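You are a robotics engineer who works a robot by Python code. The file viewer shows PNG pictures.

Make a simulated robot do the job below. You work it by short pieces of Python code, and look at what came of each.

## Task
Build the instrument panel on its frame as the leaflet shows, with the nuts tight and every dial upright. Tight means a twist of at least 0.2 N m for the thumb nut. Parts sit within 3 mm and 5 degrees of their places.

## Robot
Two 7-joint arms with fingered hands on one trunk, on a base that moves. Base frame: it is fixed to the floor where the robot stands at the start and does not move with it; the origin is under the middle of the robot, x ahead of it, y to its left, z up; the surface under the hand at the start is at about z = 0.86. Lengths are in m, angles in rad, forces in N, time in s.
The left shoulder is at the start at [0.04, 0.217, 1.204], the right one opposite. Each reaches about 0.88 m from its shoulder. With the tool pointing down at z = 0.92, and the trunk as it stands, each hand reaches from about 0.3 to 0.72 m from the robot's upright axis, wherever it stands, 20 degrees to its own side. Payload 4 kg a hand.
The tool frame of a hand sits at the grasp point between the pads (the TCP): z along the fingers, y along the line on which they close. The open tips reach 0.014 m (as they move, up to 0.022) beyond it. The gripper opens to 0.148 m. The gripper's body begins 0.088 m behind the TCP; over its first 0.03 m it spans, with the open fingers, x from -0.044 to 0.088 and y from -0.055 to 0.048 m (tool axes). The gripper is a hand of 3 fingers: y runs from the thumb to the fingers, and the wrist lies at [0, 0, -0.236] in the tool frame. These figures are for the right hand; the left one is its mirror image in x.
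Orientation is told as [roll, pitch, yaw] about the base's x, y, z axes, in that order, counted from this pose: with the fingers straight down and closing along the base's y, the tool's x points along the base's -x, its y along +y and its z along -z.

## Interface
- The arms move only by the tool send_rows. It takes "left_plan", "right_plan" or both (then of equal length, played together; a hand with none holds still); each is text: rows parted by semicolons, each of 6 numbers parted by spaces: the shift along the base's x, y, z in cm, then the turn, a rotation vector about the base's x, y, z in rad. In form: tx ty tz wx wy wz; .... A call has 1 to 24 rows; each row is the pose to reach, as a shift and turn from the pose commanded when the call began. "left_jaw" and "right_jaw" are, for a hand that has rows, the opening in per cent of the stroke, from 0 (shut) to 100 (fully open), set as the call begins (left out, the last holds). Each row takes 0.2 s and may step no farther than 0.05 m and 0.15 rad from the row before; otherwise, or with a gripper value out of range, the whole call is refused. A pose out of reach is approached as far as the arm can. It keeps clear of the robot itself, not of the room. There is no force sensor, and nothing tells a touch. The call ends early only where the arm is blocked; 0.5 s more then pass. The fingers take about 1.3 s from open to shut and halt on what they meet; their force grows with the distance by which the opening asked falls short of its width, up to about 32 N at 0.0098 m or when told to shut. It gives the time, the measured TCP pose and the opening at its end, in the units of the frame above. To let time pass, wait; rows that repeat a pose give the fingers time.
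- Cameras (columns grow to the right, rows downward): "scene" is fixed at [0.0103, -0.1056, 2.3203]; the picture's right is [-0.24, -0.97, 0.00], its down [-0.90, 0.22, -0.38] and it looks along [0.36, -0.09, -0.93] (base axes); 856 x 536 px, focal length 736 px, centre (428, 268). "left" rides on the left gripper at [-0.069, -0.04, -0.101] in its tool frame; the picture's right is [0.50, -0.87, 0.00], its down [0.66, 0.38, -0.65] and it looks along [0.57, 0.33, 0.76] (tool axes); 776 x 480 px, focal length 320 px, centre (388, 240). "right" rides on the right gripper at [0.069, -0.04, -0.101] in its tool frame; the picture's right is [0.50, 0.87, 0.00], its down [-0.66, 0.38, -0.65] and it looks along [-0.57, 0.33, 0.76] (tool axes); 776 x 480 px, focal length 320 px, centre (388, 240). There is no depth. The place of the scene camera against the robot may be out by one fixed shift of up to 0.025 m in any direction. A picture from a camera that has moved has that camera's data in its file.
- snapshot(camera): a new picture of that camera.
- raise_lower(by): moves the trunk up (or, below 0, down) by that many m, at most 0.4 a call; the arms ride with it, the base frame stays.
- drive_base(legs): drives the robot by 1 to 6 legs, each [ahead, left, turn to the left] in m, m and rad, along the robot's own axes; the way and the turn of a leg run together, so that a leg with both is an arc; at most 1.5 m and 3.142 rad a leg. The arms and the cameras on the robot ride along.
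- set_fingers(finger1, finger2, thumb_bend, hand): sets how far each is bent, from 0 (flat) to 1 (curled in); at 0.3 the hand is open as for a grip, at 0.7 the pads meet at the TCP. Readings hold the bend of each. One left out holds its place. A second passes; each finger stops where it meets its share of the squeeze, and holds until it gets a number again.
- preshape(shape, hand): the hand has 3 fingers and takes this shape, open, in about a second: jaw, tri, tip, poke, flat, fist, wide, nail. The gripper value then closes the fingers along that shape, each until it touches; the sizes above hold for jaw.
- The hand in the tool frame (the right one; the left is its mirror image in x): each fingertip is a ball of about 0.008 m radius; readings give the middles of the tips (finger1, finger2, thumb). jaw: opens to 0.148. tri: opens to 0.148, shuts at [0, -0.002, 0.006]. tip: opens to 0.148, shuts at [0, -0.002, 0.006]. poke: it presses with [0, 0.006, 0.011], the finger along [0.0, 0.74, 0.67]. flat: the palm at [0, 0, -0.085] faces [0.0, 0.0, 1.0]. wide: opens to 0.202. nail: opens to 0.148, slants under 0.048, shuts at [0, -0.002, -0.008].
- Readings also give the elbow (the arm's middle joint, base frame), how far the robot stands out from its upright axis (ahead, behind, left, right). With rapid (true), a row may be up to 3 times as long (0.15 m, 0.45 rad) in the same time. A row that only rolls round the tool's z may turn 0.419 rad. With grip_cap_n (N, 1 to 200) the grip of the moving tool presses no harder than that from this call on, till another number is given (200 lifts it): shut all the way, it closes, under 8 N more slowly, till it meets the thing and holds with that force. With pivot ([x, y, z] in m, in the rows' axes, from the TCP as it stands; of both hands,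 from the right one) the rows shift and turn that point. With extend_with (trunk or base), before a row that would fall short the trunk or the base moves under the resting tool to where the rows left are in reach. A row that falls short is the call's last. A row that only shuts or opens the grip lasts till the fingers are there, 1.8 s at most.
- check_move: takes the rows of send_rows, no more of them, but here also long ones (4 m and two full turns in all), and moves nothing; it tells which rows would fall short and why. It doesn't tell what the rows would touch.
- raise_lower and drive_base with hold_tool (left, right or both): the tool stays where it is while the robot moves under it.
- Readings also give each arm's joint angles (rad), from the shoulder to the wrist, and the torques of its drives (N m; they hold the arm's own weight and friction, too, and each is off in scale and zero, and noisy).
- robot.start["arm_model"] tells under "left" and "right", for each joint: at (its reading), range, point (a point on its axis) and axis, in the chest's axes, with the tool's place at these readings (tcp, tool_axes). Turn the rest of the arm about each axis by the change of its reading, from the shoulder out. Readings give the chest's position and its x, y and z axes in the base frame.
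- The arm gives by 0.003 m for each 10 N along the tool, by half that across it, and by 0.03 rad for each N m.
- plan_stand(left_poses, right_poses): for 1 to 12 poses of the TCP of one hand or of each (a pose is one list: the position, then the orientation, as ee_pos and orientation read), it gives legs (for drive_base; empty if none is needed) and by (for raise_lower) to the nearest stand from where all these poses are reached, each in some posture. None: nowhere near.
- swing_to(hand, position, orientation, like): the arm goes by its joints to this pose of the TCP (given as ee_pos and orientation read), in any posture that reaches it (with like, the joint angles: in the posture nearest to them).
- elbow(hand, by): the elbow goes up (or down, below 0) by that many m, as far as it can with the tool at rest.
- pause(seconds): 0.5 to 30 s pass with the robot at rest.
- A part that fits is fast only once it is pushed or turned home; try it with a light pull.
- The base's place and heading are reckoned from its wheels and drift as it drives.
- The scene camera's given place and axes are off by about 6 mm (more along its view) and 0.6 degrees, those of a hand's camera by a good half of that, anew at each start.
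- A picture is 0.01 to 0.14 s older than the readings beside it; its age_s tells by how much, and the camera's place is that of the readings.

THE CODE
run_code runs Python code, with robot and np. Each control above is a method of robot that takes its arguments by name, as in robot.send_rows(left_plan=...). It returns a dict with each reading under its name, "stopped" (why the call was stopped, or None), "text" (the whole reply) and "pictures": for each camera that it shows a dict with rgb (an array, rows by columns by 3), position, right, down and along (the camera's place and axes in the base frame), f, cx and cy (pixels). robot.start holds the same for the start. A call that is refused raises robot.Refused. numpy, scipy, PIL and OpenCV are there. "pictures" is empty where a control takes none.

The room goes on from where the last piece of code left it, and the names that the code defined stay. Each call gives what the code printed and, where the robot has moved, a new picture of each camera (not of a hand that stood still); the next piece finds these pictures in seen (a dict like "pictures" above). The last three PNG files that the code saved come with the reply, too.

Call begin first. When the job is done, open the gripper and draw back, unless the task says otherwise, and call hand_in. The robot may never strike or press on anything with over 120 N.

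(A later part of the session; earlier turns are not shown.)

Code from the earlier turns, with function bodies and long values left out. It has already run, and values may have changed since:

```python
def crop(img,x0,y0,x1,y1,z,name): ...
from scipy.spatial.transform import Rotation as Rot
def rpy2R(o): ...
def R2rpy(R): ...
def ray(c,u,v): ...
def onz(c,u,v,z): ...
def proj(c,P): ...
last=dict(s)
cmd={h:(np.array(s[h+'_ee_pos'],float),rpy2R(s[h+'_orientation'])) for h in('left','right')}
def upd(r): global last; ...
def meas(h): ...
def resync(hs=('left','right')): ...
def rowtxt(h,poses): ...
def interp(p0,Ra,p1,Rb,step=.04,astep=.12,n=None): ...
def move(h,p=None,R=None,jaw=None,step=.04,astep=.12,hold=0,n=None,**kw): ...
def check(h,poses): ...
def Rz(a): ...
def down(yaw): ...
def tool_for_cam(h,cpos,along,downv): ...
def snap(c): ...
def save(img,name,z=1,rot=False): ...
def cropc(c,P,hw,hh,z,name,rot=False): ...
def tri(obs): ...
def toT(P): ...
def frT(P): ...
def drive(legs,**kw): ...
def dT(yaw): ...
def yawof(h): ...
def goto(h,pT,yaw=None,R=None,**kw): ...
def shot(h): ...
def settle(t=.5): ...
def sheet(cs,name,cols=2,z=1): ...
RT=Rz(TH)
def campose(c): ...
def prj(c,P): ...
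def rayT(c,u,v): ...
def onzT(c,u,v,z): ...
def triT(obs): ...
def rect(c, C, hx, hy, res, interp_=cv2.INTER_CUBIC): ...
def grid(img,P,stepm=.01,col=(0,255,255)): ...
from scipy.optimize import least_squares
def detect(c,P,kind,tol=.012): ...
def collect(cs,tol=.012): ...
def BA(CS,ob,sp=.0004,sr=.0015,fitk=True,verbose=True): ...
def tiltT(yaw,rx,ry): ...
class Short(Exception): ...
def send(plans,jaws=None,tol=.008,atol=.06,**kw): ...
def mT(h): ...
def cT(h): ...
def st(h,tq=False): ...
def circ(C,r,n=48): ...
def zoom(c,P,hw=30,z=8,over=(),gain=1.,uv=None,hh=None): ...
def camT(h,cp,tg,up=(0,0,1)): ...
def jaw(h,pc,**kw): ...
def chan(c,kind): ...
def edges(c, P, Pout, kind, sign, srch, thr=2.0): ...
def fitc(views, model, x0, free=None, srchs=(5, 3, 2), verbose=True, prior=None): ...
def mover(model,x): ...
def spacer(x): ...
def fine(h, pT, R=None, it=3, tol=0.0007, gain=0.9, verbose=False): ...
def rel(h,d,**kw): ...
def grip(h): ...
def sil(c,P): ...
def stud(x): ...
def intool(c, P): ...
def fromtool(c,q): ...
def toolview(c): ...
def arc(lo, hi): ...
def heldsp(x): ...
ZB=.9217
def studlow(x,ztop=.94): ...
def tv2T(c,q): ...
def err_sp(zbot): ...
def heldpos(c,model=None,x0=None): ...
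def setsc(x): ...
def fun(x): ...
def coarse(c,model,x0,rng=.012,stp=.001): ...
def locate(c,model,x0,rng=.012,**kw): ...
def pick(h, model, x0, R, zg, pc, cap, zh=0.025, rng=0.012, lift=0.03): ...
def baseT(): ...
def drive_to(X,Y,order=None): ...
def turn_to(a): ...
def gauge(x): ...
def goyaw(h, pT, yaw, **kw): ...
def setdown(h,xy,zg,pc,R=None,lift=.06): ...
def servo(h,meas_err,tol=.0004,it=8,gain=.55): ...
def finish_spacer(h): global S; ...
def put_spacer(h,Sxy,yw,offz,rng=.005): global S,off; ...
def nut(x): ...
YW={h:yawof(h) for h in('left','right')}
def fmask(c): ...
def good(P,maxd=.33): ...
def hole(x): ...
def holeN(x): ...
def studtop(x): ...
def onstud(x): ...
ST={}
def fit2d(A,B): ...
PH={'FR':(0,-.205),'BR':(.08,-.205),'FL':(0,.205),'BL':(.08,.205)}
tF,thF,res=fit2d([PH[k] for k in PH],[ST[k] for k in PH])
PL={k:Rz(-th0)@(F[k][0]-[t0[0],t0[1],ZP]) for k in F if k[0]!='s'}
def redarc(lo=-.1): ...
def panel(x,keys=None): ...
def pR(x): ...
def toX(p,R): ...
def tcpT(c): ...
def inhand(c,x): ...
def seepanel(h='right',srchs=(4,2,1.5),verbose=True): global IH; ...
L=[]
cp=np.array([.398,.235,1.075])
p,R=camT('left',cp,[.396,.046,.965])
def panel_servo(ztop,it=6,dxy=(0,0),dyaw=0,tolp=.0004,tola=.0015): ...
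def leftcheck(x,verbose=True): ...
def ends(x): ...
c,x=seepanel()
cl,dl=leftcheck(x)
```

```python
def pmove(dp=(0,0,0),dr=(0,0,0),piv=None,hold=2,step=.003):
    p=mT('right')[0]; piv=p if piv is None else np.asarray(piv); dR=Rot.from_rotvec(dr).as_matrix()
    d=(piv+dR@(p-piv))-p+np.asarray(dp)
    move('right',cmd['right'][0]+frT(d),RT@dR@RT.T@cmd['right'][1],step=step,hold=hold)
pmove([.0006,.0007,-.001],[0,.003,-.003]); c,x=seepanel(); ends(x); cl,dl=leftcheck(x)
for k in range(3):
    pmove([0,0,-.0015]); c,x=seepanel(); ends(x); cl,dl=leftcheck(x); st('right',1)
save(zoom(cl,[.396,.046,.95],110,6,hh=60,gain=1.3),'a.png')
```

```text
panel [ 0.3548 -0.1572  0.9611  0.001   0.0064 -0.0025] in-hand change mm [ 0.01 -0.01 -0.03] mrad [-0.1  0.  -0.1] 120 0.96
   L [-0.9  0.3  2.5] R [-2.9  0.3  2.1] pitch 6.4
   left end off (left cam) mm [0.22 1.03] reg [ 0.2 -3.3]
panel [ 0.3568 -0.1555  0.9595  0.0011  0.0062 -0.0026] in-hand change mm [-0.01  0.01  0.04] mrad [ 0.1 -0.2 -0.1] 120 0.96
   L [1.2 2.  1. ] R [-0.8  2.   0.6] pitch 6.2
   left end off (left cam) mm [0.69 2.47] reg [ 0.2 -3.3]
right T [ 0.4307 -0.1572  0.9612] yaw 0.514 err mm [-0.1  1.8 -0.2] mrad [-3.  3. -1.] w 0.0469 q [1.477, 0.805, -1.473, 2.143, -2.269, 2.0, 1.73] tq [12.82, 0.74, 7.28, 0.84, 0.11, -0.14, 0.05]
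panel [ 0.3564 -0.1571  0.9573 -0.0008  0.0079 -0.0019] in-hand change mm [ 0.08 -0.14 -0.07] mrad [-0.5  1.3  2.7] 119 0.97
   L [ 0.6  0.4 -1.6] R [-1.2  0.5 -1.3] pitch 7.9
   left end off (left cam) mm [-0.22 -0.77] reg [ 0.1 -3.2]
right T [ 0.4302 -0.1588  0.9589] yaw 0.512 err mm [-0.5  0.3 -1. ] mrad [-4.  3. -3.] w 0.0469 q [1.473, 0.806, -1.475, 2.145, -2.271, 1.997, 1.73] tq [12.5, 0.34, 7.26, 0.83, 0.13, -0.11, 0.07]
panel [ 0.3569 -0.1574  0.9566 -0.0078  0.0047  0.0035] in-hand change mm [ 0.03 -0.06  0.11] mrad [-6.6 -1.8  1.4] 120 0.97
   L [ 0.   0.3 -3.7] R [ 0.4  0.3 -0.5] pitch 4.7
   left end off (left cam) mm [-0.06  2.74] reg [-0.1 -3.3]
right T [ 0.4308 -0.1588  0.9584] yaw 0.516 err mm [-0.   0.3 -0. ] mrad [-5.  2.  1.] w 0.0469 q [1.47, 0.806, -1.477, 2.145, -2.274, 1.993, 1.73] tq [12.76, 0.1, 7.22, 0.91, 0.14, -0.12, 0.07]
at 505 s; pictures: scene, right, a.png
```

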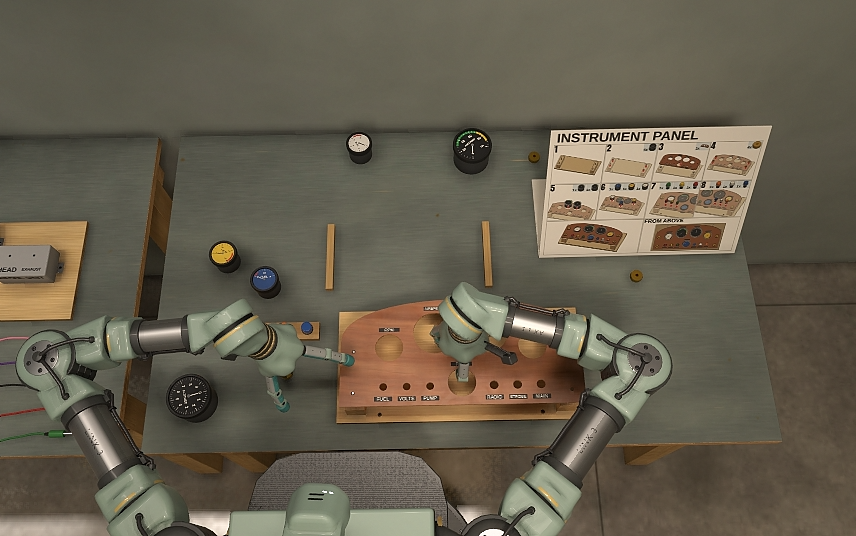

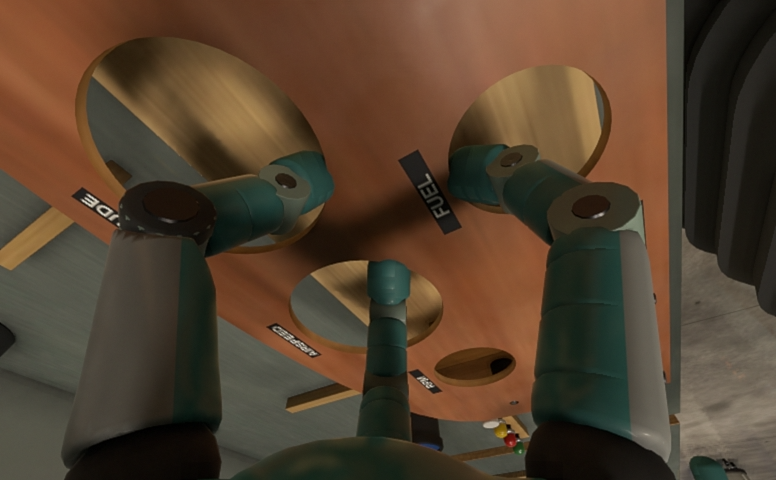

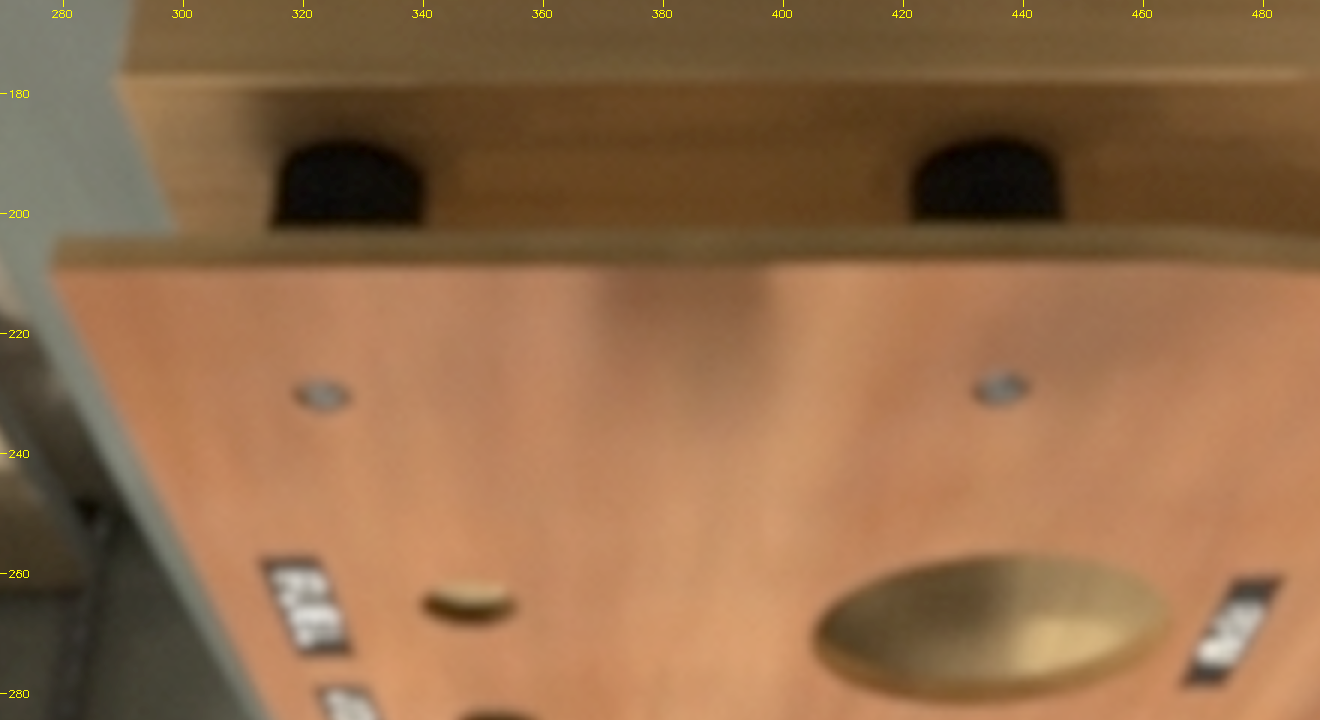

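```python
pmove([0,0,-.0015]); c,x=seepanel(); ends(x); st('right',1)
crop(snap('scene')['rgb'],520,320,610,425,8,'a.png')
```

```text
panel [ 0.3557 -0.1581  0.9545 -0.0027  0.0095  0.0052] in-hand change mm [ 0.07 -0.23 -0.22] mrad [-1.   3.6  1.7] 119 0.93
   L [-1.5 -0.3 -4.9] R [-0.4 -0.3 -3.8] pitch 9.5
right T [ 0.4295 -0.1593  0.956 ] yaw 0.516 err mm [-1.3 -0.2 -0.9] mrad [2. 3. 1.] w 0.0469 q [1.463, 0.81, -1.473, 2.145, -2.272, 1.986, 1.73] tq [12.29, -0.29, 7.29, 0.98, 0.31, -0.16, 0.06]
at 507 s; pictures: scene, a.png
```

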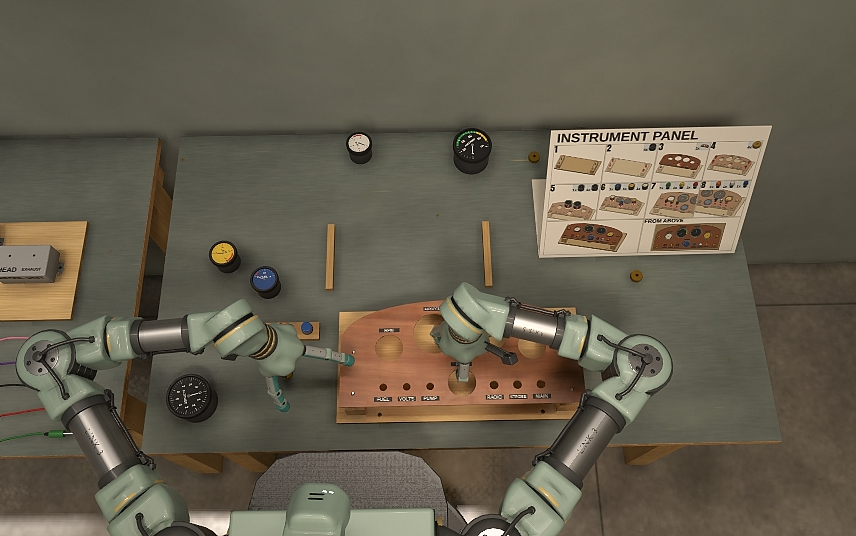

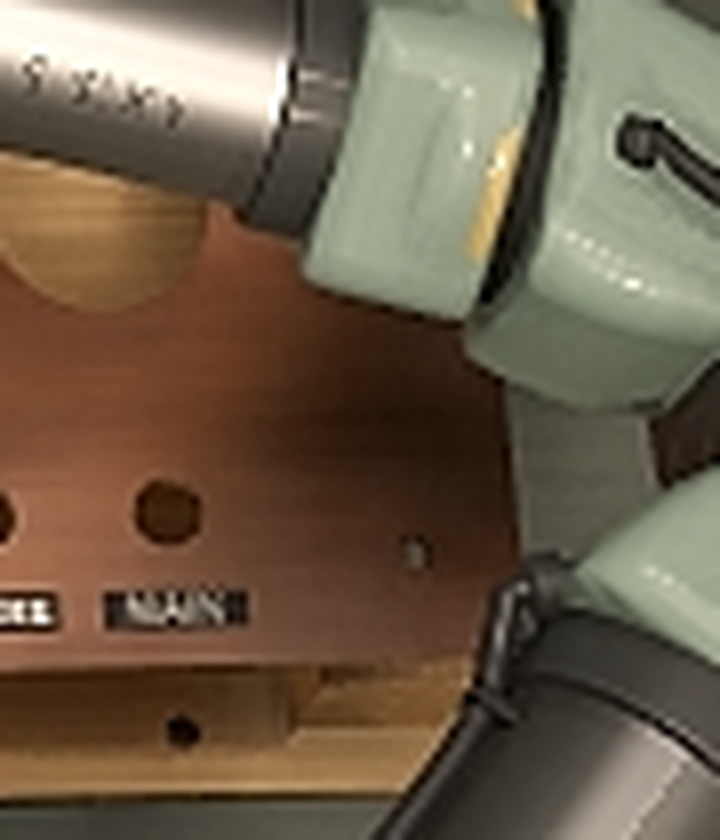

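```python
for k in range(7):
    o=ends(x); zb=(o[0][2]+o[1][2])/2; rem=-.0178-zb
    if rem>-.0007: break
    pmove([0,0,max(rem,-.003)]); z0=x[2]; c,x=seepanel()
    if abs(o[0][2]-o[1][2])>.006: print('tilted'); break
ends(x); st('right',1); grip('right'); cl=shot('left')
save(zoom(cl,[.396,.046,.94],110,6,hh=60,gain=1.3),'a.png')
```

```text
L [-1.5 -0.3 -4.9] R [-0.4 -0.3 -3.8] pitch 9.5
panel [ 0.3575 -0.1573  0.9504  0.0067  0.0085  0.0047] in-hand change mm [0.04 0.05 0.02] mrad [ 6.6 -0.2 -0.5] 120 0.88
   L [ 0.4  0.6 -7.1] R [ 1.3  0.6 -9.9] pitch 8.5
panel [ 0.3575 -0.1589  0.9485  0.0069  0.0054  0.0021] in-hand change mm [-0.12  0.17  0.25] mrad [ 0.2 -3.1 -2.6] 120 0.91
   L [ 1.  -1.2 -8.8] R [  0.8  -1.2 -11.6] pitch 5.4
panel [ 0.3573 -0.1569  0.9466 -0.0003  0.0093  0.0045] in-hand change mm [ 0.05 -0.24 -0.32] mrad [-6.2  2.2  2.5] 113 0.89
   L [  0.2   0.8 -12.4] R [  1.1   0.9 -12.3] pitch 9.3
panel [ 0.3559 -0.1576  0.9429  0.0033  0.0058  0.0042] in-hand change mm [0.06 0.02 0.33] mrad [ 3.6 -3.6 -0.3] 121 0.81
   L [ -1.1   0.2 -15.1] R [ -0.4   0.2 -16.5] pitch 5.8
panel [ 0.3568 -0.1583  0.9427  0.001  -0.0006  0.0039] in-hand change mm [-0.03 -0.49 -0.02] mrad [-1.5 -3.6 -0.3] 116 0.91
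   L [ -0.1  -0.6 -15.5] R [  0.5  -0.6 -15.9] pitch -0.6
panel [ 0.3565 -0.1586  0.9423  0.0034  0.0039  0.0054] in-hand change mm [ 1.31  0.09 -1.07] mrad [ 0.1  4.4 -1.5] 113 0.88
   L [ -0.8  -0.8 -15.6] R [  0.4  -0.8 -17. ] pitch 3.9
panel [ 0.3566 -0.1576  0.937  -0.0092  0.0284  0.0113] in-hand change mm [-0.83  0.72  0.28] mrad [-13.8  24.9  12. ] 60 0.63
   L [ -2.    0.4 -24.4] R [  1.7   0.4 -20.8] pitch 28.4
right T [ 0.431  -0.159   0.9381] yaw 0.513 err mm [ 0.2  0.  -1.3] mrad [ 6.  1. -2.] w 0.0102 q [1.424, 0.812, -1.484, 2.138, -2.3, 1.955, 1.738] tq [12.07, 0.81, 7.43, 1.22, 0.16, -0.19, 0.03]
right w 0.0102 bend [0.73, 0.72, 0.75] tips [[0.0036, 0.002, -0.0004], [-0.0062, 0.0032, 0.0021], [0.0004, -0.007, 0.0033]]
at 515 s; pictures: scene, right, a.png
```

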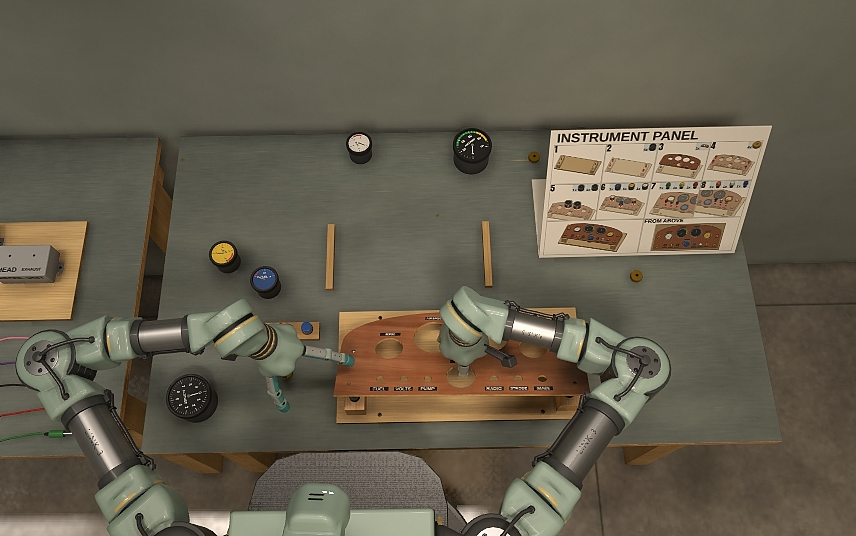

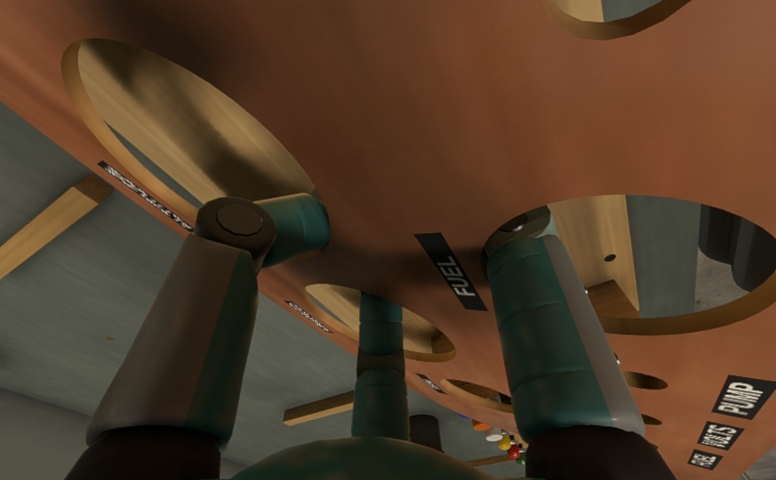

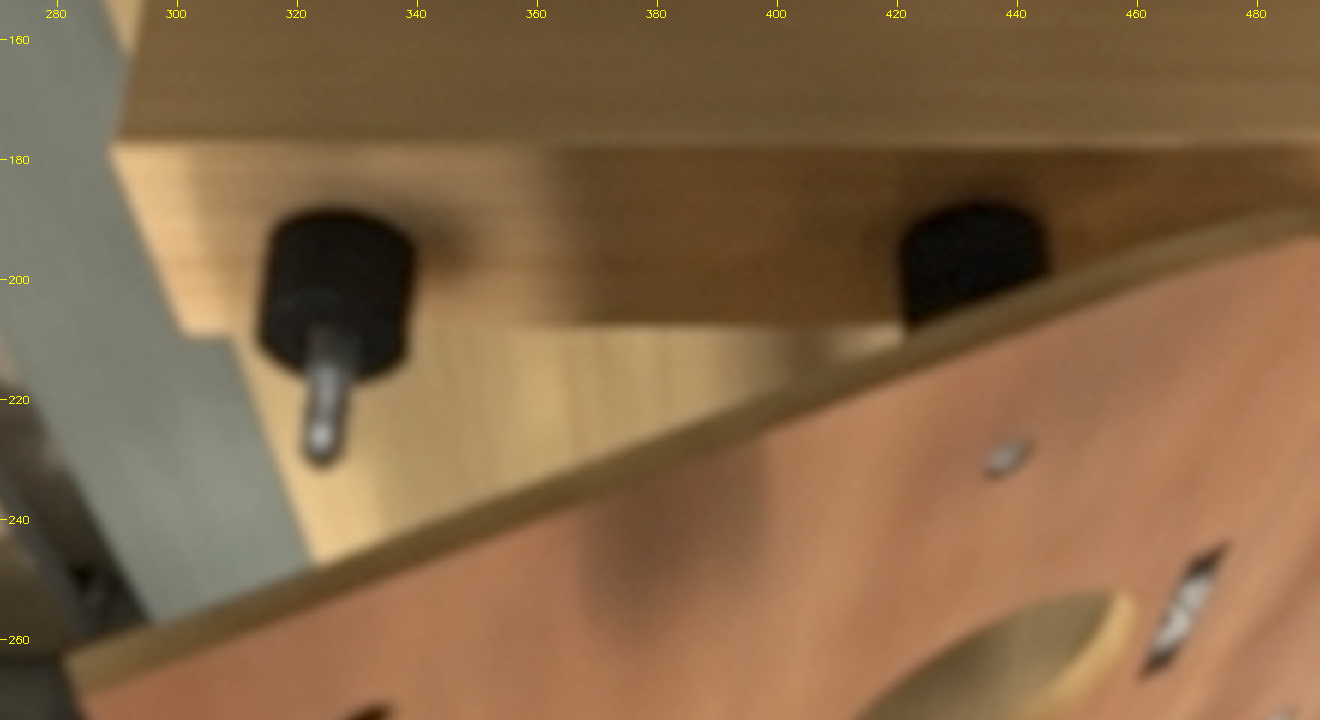

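```python
c=shot('right'); cs=snap('scene')
obs=[(cl,(438,229.8),[.08,.205,0]),(c,(450,271),PL['FUEL']),(c,(742,397),PL['PUMP']),(c,(720,436),PL['VOL']),(c,(705,460),PL['FU']),(c,(309,317),PL['AIR']),(cs,(378,388.5),PL['FU']),(cs,(543,387.5),PL['MAIN']),(cl,(467.5,255),PL['RPM'])]
sol=least_squares(lambda x:np.concatenate([prj(cc,x[:3]+pR(x)@np.array(q))-uv for cc,uv,q in obs]),[.36,-.157,.985,0,.4,0],x_scale=.001,loss='soft_l1'); print(sol.x,np.round(sol.fun,1))
x=fitc([c],panel,sol.x,srchs=(4,2,1.5)); IH=inhand(c,x)
def holes_vs(x):
    for k in('FL','FR','BL','BR'): print('  ',k,'top face vs stud tip mm',np.round((x[:3]+pR(x)@[*PH[k],0]-np.r_[ST[k],.9535])*1e3,1))
holes_vs(x)
save(zoom(c,None,388,2,mover(panel,x),uv=(388,240),hh=240),'a.png'); save(cl['rgb'],'b.png',2,True); crop(cs['rgb'],320,290,620,430,5,'c.png')
```

```text
[ 0.3617 -0.1549  0.998  -0.03    0.4511 -0.0281] [ 0.7  0.2  0.5  1.  -0.3 -0.5 -0.1 -0.2  0.9  0.2 -0.3 -1.2  1.2 -0.8 -0.1 -1.  -0.3  0.3]
fit [ 0.3612 -0.1532  0.9987 -0.0328  0.4488 -0.0345] n 136 med 0.18 in 0.82
   FL top face vs stud tip mm [10.   4.2 35.6]
   FR top face vs stud tip mm [-0.7  5.  54.8]
   BL top face vs stud tip mm [2.1 0.7 1. ]
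   BR top face vs stud tip mm [-8.8  1.1 20.2]
at 515 s; pictures: a.png, b.png, c.png
```

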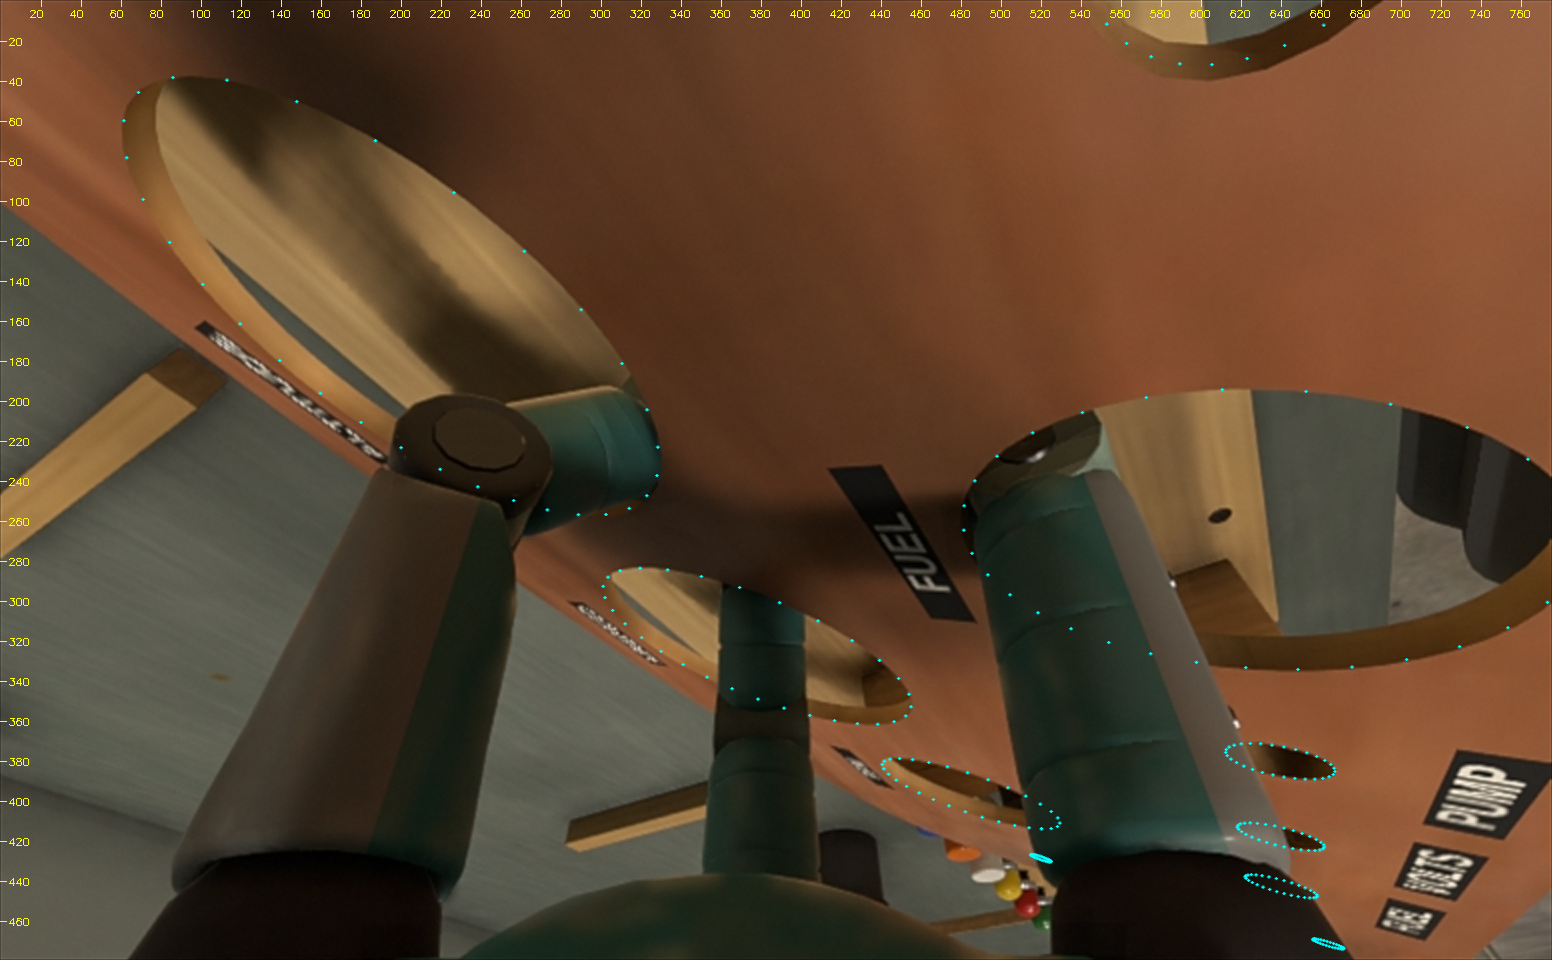

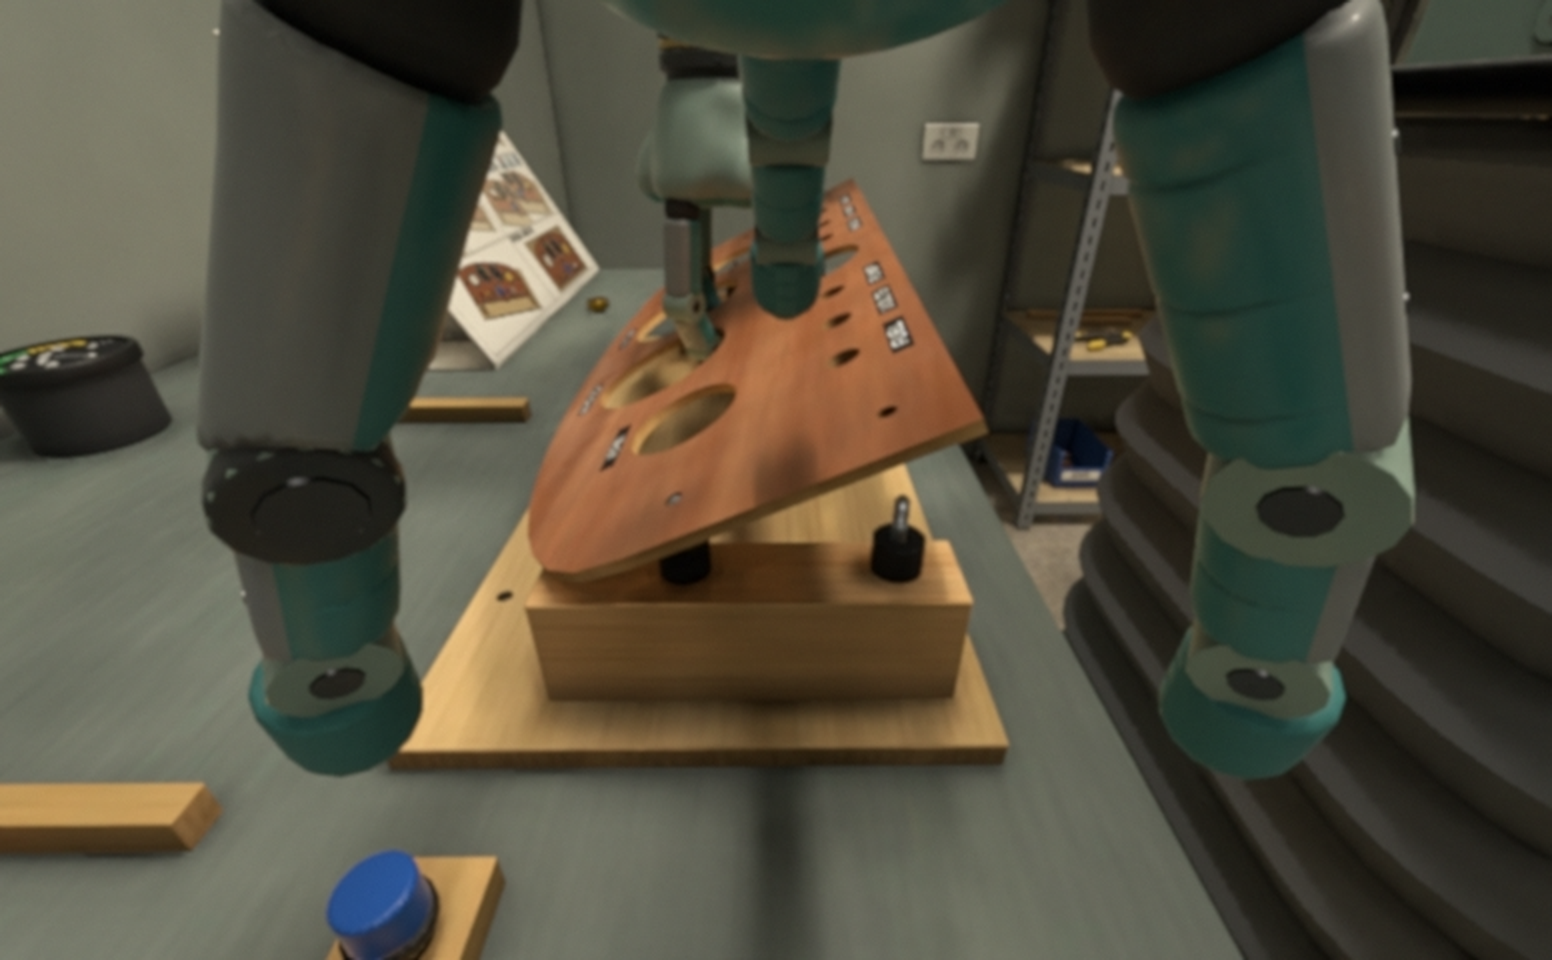

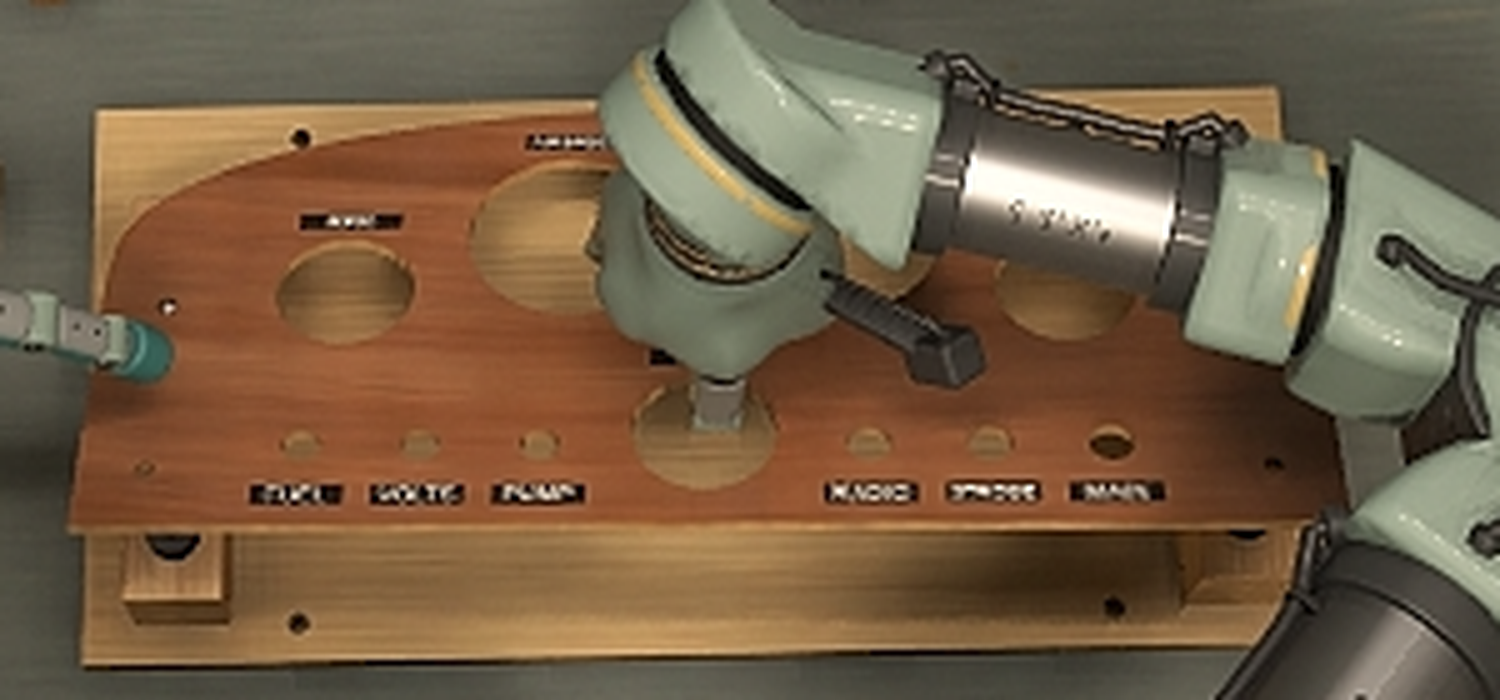

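```python
W=[]
for pc in (6,9,12,15):
    jaw('right',pc); settle(); W.append(shot('left')); grip('right')
    try: c,x=seepanel(srchs=(12,8,5,3,2))
    except Exception as e: print(e)
holes_vs(x)
sheet([np.rot90(w['rgb'][90:380,240:540],2) for w in W],'a.png',4,1.4)
```

```text
right w 0.0081 bend [0.7, 0.7, 0.68] tips [[0.0074, 0.0049, 0.0035], [-0.0071, 0.0038, 0.0038], [-0.0005, -0.0101, 0.0058]]
panel [ 0.3604 -0.1531  0.9966 -0.0351  0.4204 -0.0342] in-hand change mm [1.18 0.28 2.24] mrad [ -1.9 -30.5   1.2] 139 0.82
right w 0.0128 bend [0.68, 0.69, 0.67] tips [[0.0111, 0.0058, 0.0042], [-0.0102, 0.0051, 0.0041], [0.0002, -0.0124, 0.0045]]
panel [ 0.3606 -0.1543  0.9913 -0.0199  0.3925 -0.0201] in-hand change mm [ 0.68 -1.62  4.52] mrad [ 20.4 -27.6  10.3] 85 0.65
right w 0.018 bend [0.66, 0.68, 0.65] tips [[0.0132, 0.0089, 0.0061], [-0.0126, 0.0059, 0.0049], [0.0001, -0.0158, 0.0043]]
panel [ 0.3617 -0.1527  0.993   0.0008  0.4214 -0.0329] in-hand change mm [-1.82  1.08 -1.83] mrad [ 15.1  28.8 -16.1] 89 0.57
right w 0.0213 bend [0.7, 0.69, 0.65] tips [[0.0107, 0.0061, 0.0017], [-0.0099, 0.0074, 0.0026], [0.0005, -0.0152, 0.0038]]
panel [ 0.3646 -0.1504  0.997  -0.0354  0.457  -0.0458] in-hand change mm [-3.7   0.73 -4.12] mrad [-40.5  35.4  -4.2] 69 0.51
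   FL top face vs stud tip mm [15.2  6.8 32.4]
   FR top face vs stud tip mm [ 0.8  7.9 54.7]
   BL top face vs stud tip mm [ 7.1  2.4 -2.7]
   BR top face vs stud tip mm [-7.7  3.  19.5]
at 520 s; pictures: scene, right, a.png
```

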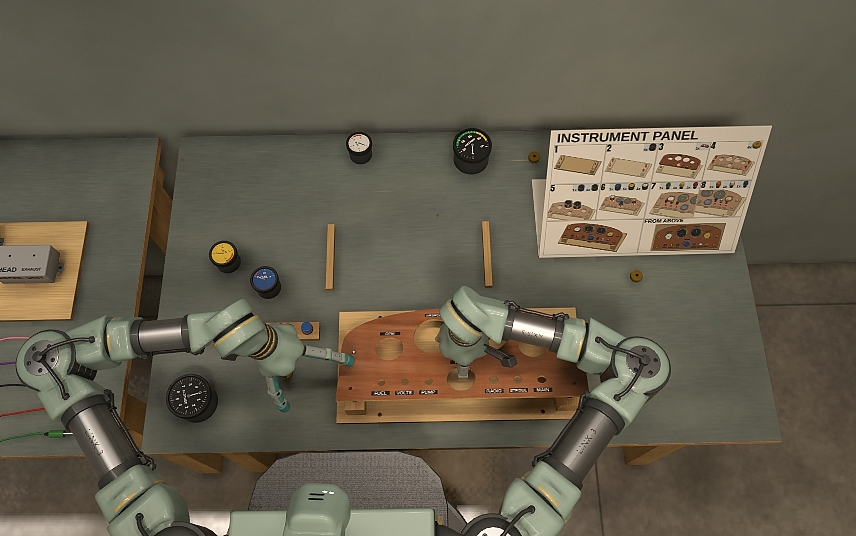

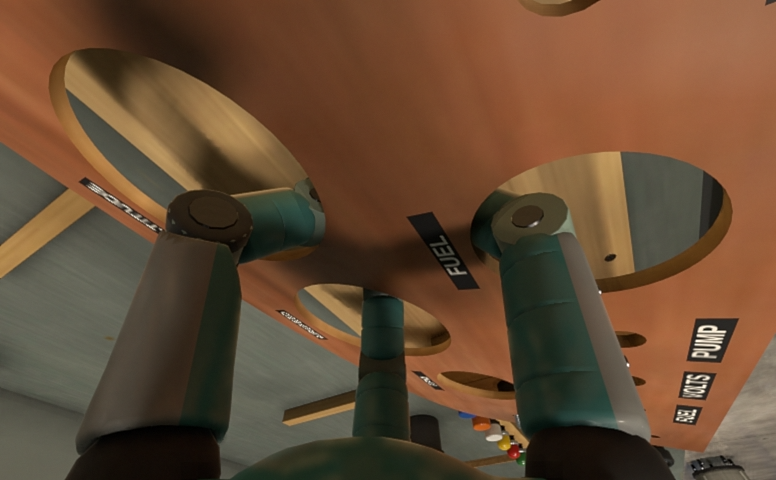

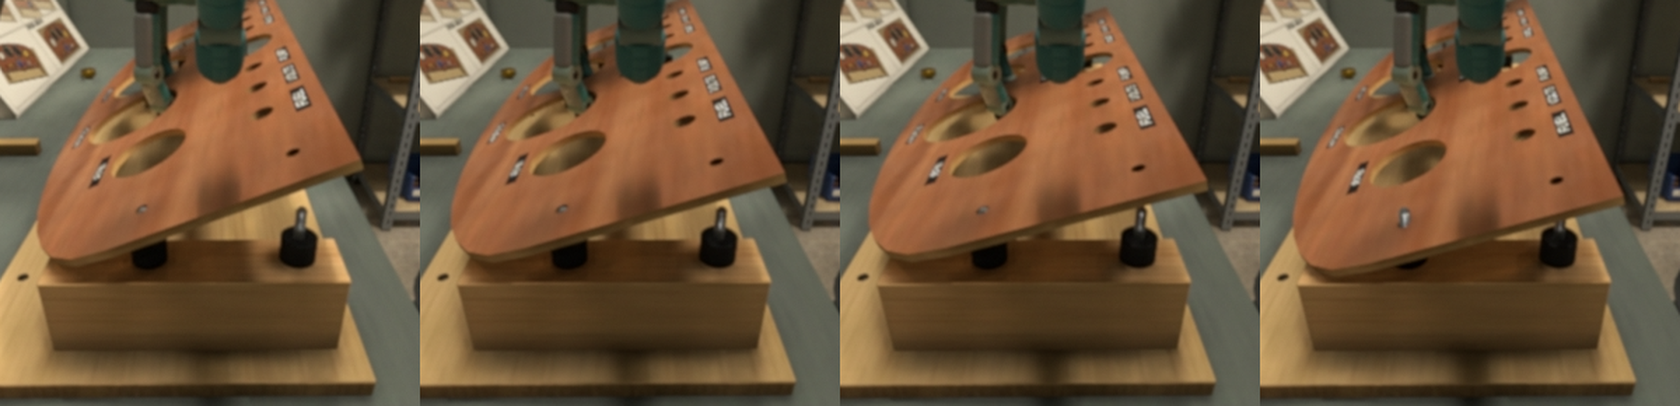

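```python
W=[];W2=[]
for pc in (18,21,24,27):
    jaw('right',pc); settle(); W.append(shot('left')); W2.append(shot('right')); grip('right')
sheet([np.rot90(w['rgb'][90:380,240:540],2) for w in W],'a.png',4,1.4); sheet(W2,'b.png')
```

```text
right w 0.0265 bend [0.67, 0.67, 0.63] tips [[0.0146, 0.0083, 0.0028], [-0.0127, 0.0073, 0.0032], [-0.0005, -0.0177, 0.0044]]
right w 0.031 bend [0.66, 0.65, 0.62] tips [[0.0153, 0.0093, 0.003], [-0.0159, 0.0101, 0.0028], [-0.0002, -0.0207, 0.0043]]
right w 0.035 bend [0.62, 0.63, 0.6] tips [[0.021, 0.0124, 0.0046], [-0.0196, 0.0116, 0.0045], [-0.0002, -0.024, 0.0054]]
right w 0.0396 bend [0.6, 0.61, 0.59] tips [[0.0237, 0.0135, 0.0058], [-0.0219, 0.0122, 0.0057], [0.0002, -0.0272, 0.0063]]
at 526 s; pictures: scene, right, a.png, b.png
```

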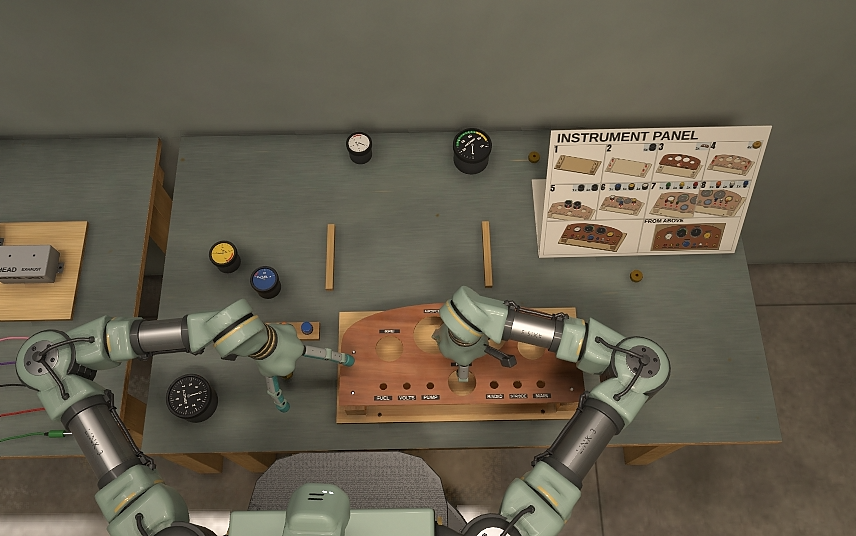

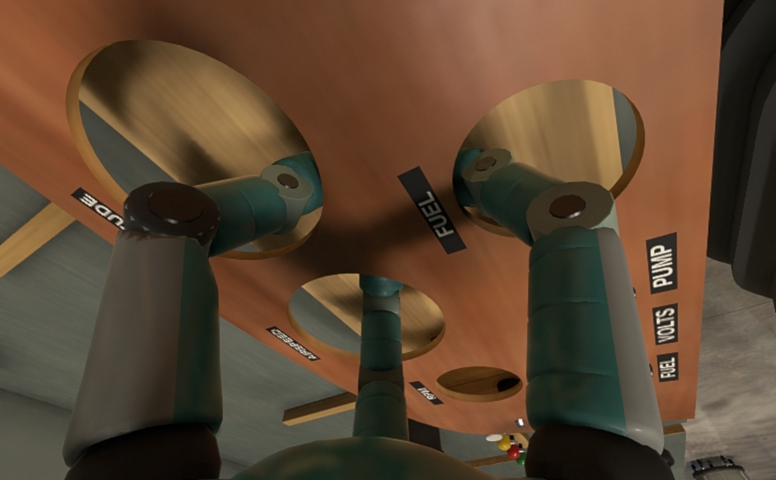

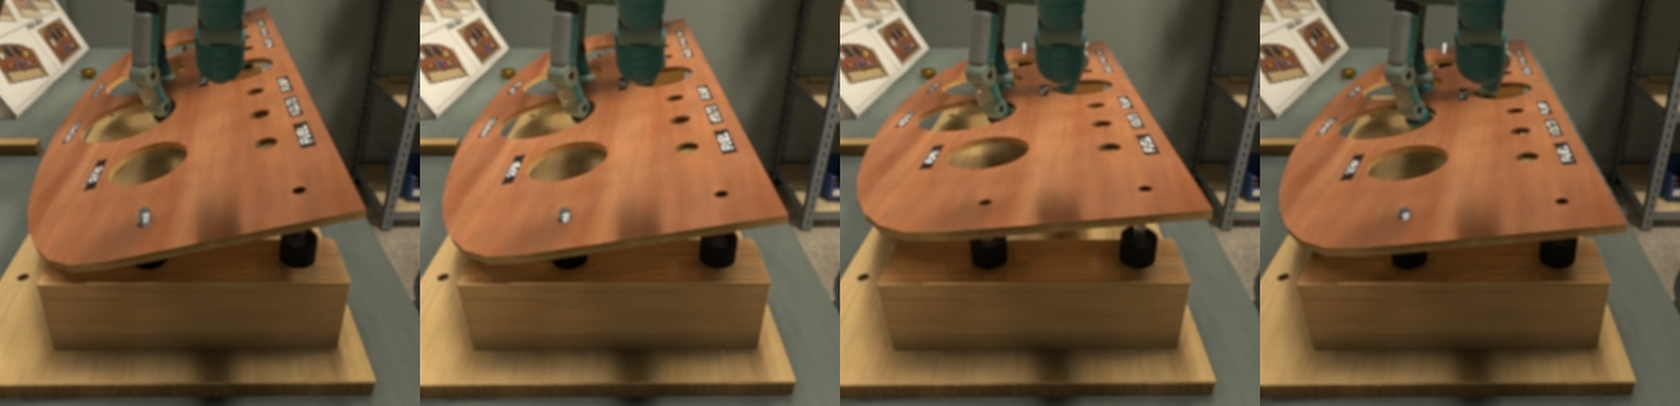

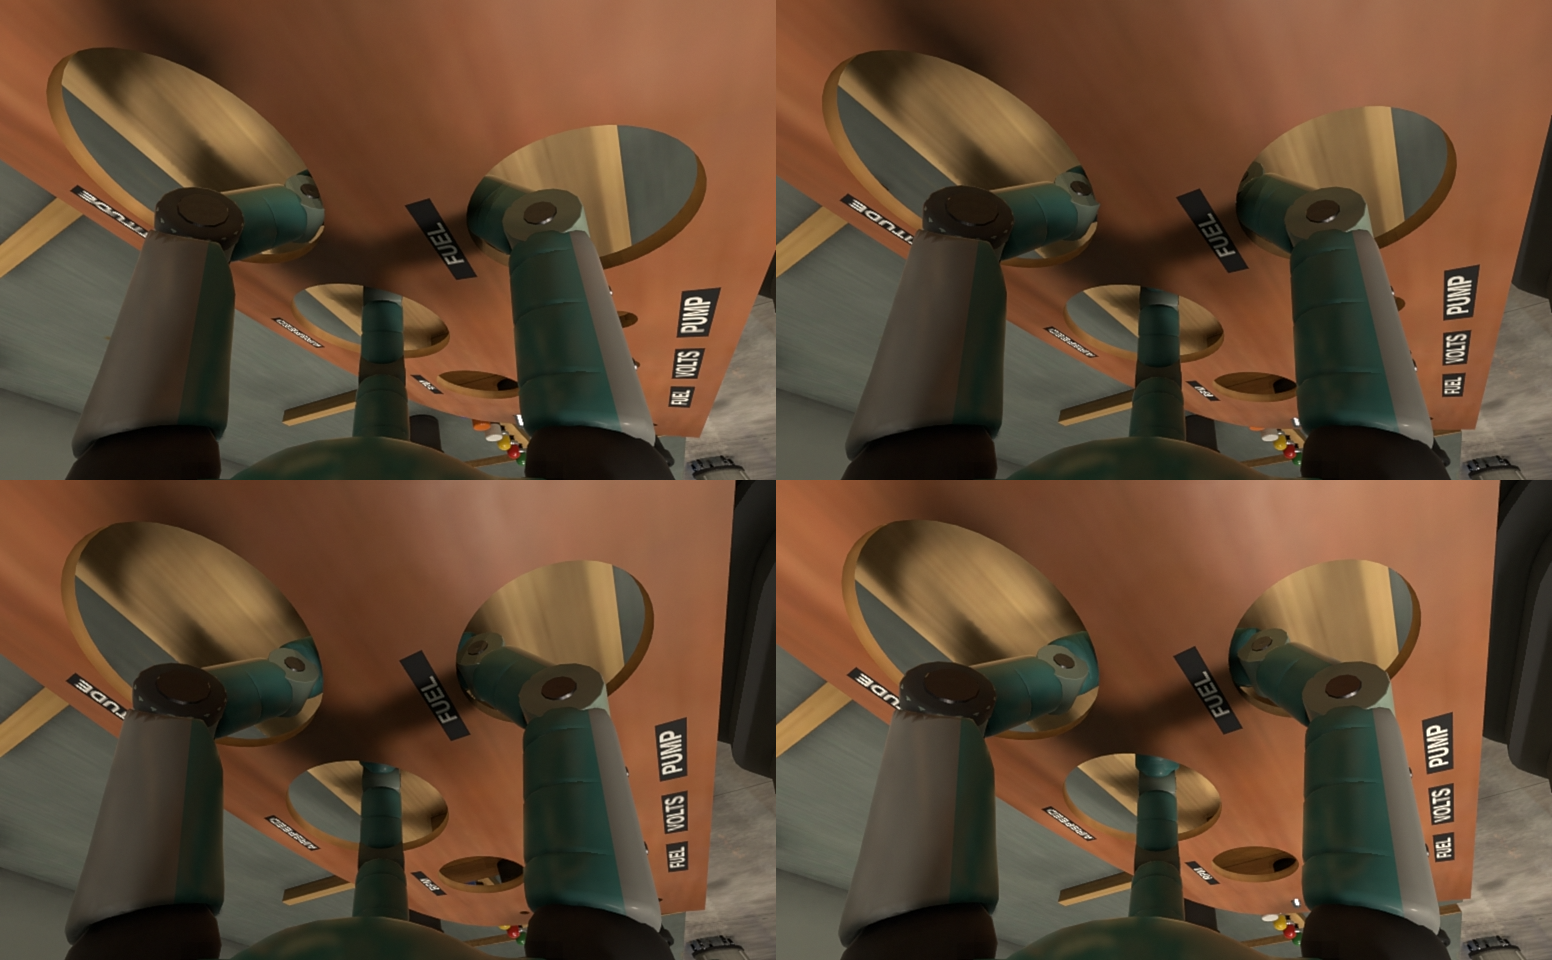

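```python
W=[];W2=[]
for pc in (30,33,37,45):
    jaw('right',pc); settle(); W.append(shot('left')); W2.append(shot('right')); grip('right')
sheet([np.rot90(w['rgb'][90:380,240:540],2) for w in W],'a.png',4,1.4)
c=W2[-1]; x=fitc([c],panel,[*tF,.9425,0,0,thF],srchs=(8,5,3,2)); holes_vs(x); IH=inhand(c,x)
```

```text
right w 0.0455 bend [0.59, 0.6, 0.58] tips [[0.0258, 0.0146, 0.0051], [-0.0237, 0.0128, 0.0048], [0.0001, -0.0301, 0.0051]]
right w 0.051 bend [0.56, 0.57, 0.56] tips [[0.0287, 0.0174, 0.0055], [-0.028, 0.0171, 0.0061], [0.0, -0.0329, 0.0059]]
right w 0.0556 bend [0.55, 0.56, 0.55] tips [[0.0305, 0.0181, 0.0058], [-0.0302, 0.0185, 0.0053], [-0.0014, -0.036, 0.0059]]
right w 0.0674 bend [0.52, 0.52, 0.52] tips [[0.0348, 0.0196, 0.0058], [-0.0353, 0.0211, 0.0059], [-0.0003, -0.0413, 0.0068]]
fit [ 0.3581 -0.1581  0.9401  0.0021 -0.0004  0.0028] n 128 med 0.17 in 0.86
   FL top face vs stud tip mm [  1.4  -0.4 -12.9]
   FR top face vs stud tip mm [  1.7  -0.2 -13.8]
   BL top face vs stud tip mm [  1.5  -0.3 -12.9]
   BR top face vs stud tip mm [  1.5  -0.5 -13.8]
at 531 s; pictures: scene, right, a.png
```

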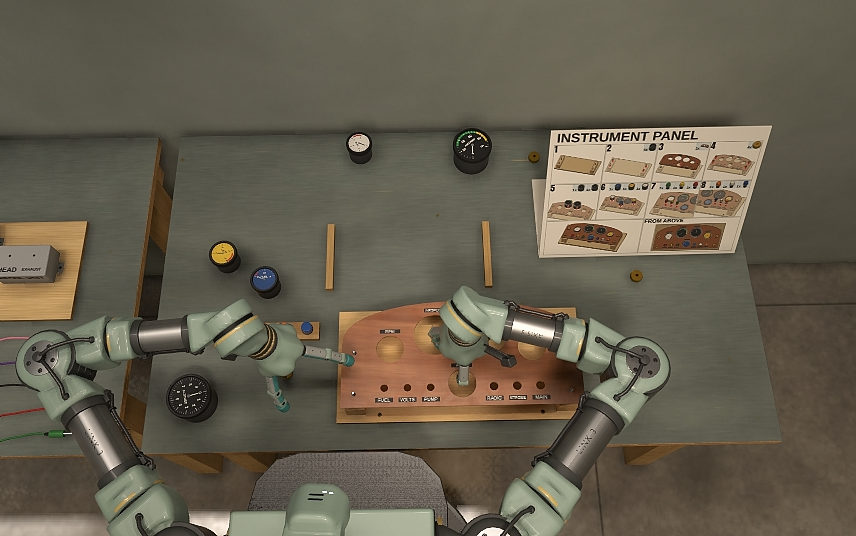

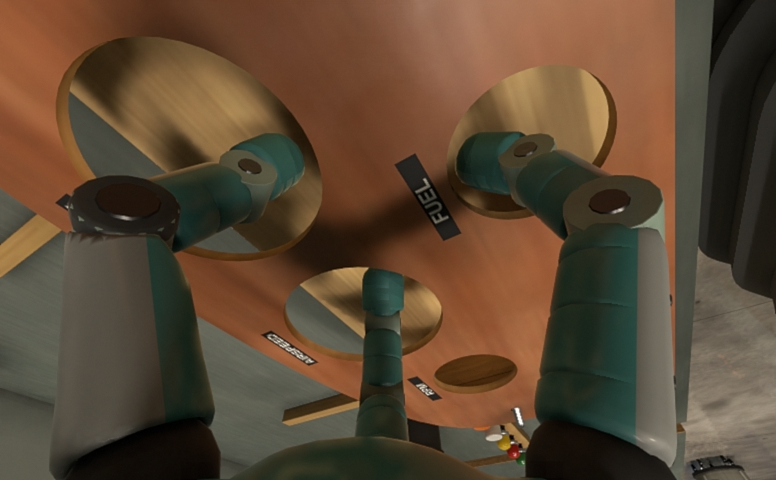

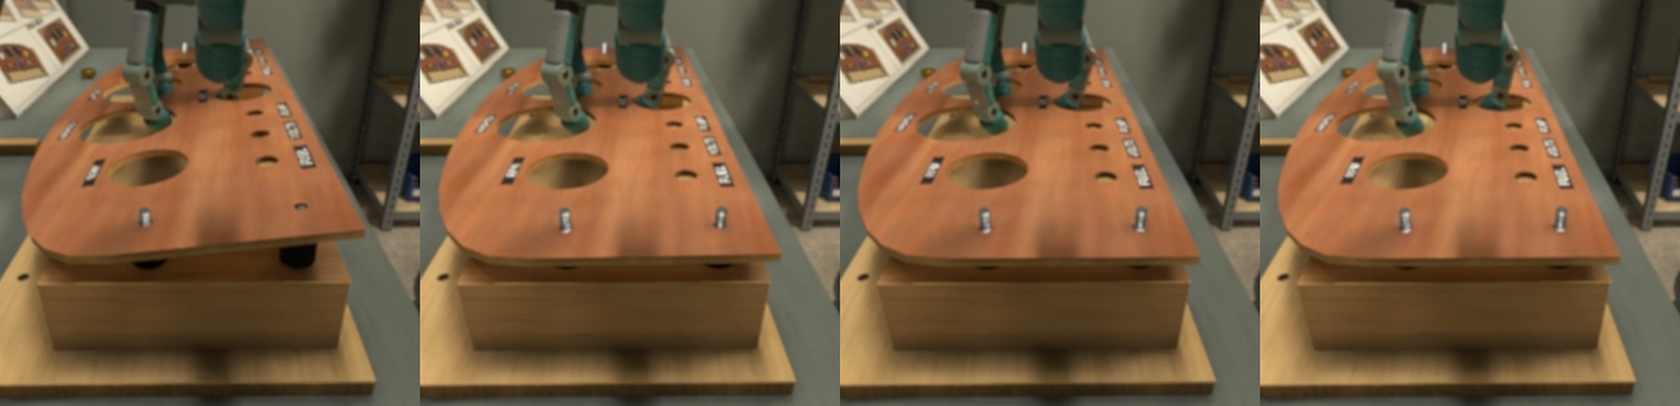

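```python
jaw('right',55); rel('right',[0,0,.07],step=.01,hold=1); YW['right']=np.radians(30)
c=shot('right'); x=fitc([c],panel,[*tF,.9405,0,0,thF],srchs=(3,2)); holes_vs(x)
cp=np.array([.398,.30,1.02]); p,R=camT('left',cp,[.396,.046,.985]); print(toT(p),[toT(p+R@np.array(t)) for t in last['left_fingertips']]); print(check('left',[(p,R)]))
```

```text
fit [ 0.3586 -0.1592  0.9413  0.0054 -0.0024  0.0022] n 196 med 0.12 in 0.95
   FL top face vs stud tip mm [  2.   -1.5 -11.1]
   FR top face vs stud tip mm [  2.1  -1.3 -13.4]
   BL top face vs stud tip mm [  2.1  -1.5 -11. ]
   BR top face vs stud tip mm [  1.9  -1.7 -13.2]
[0.3974 0.1744 0.9968] [array([0.3267, 0.2016, 0.9658]), array([0.3966, 0.1095, 1.0468]), array([0.4689, 0.2013, 0.9651])]
every row is in reach
left fingertips at the last pose, as now bent (base frame): [[0.364, 0.125, 0.965], [0.412, 0.019, 1.046], [0.503, 0.092, 0.965]]
at 533 s; pictures: scene, right
```

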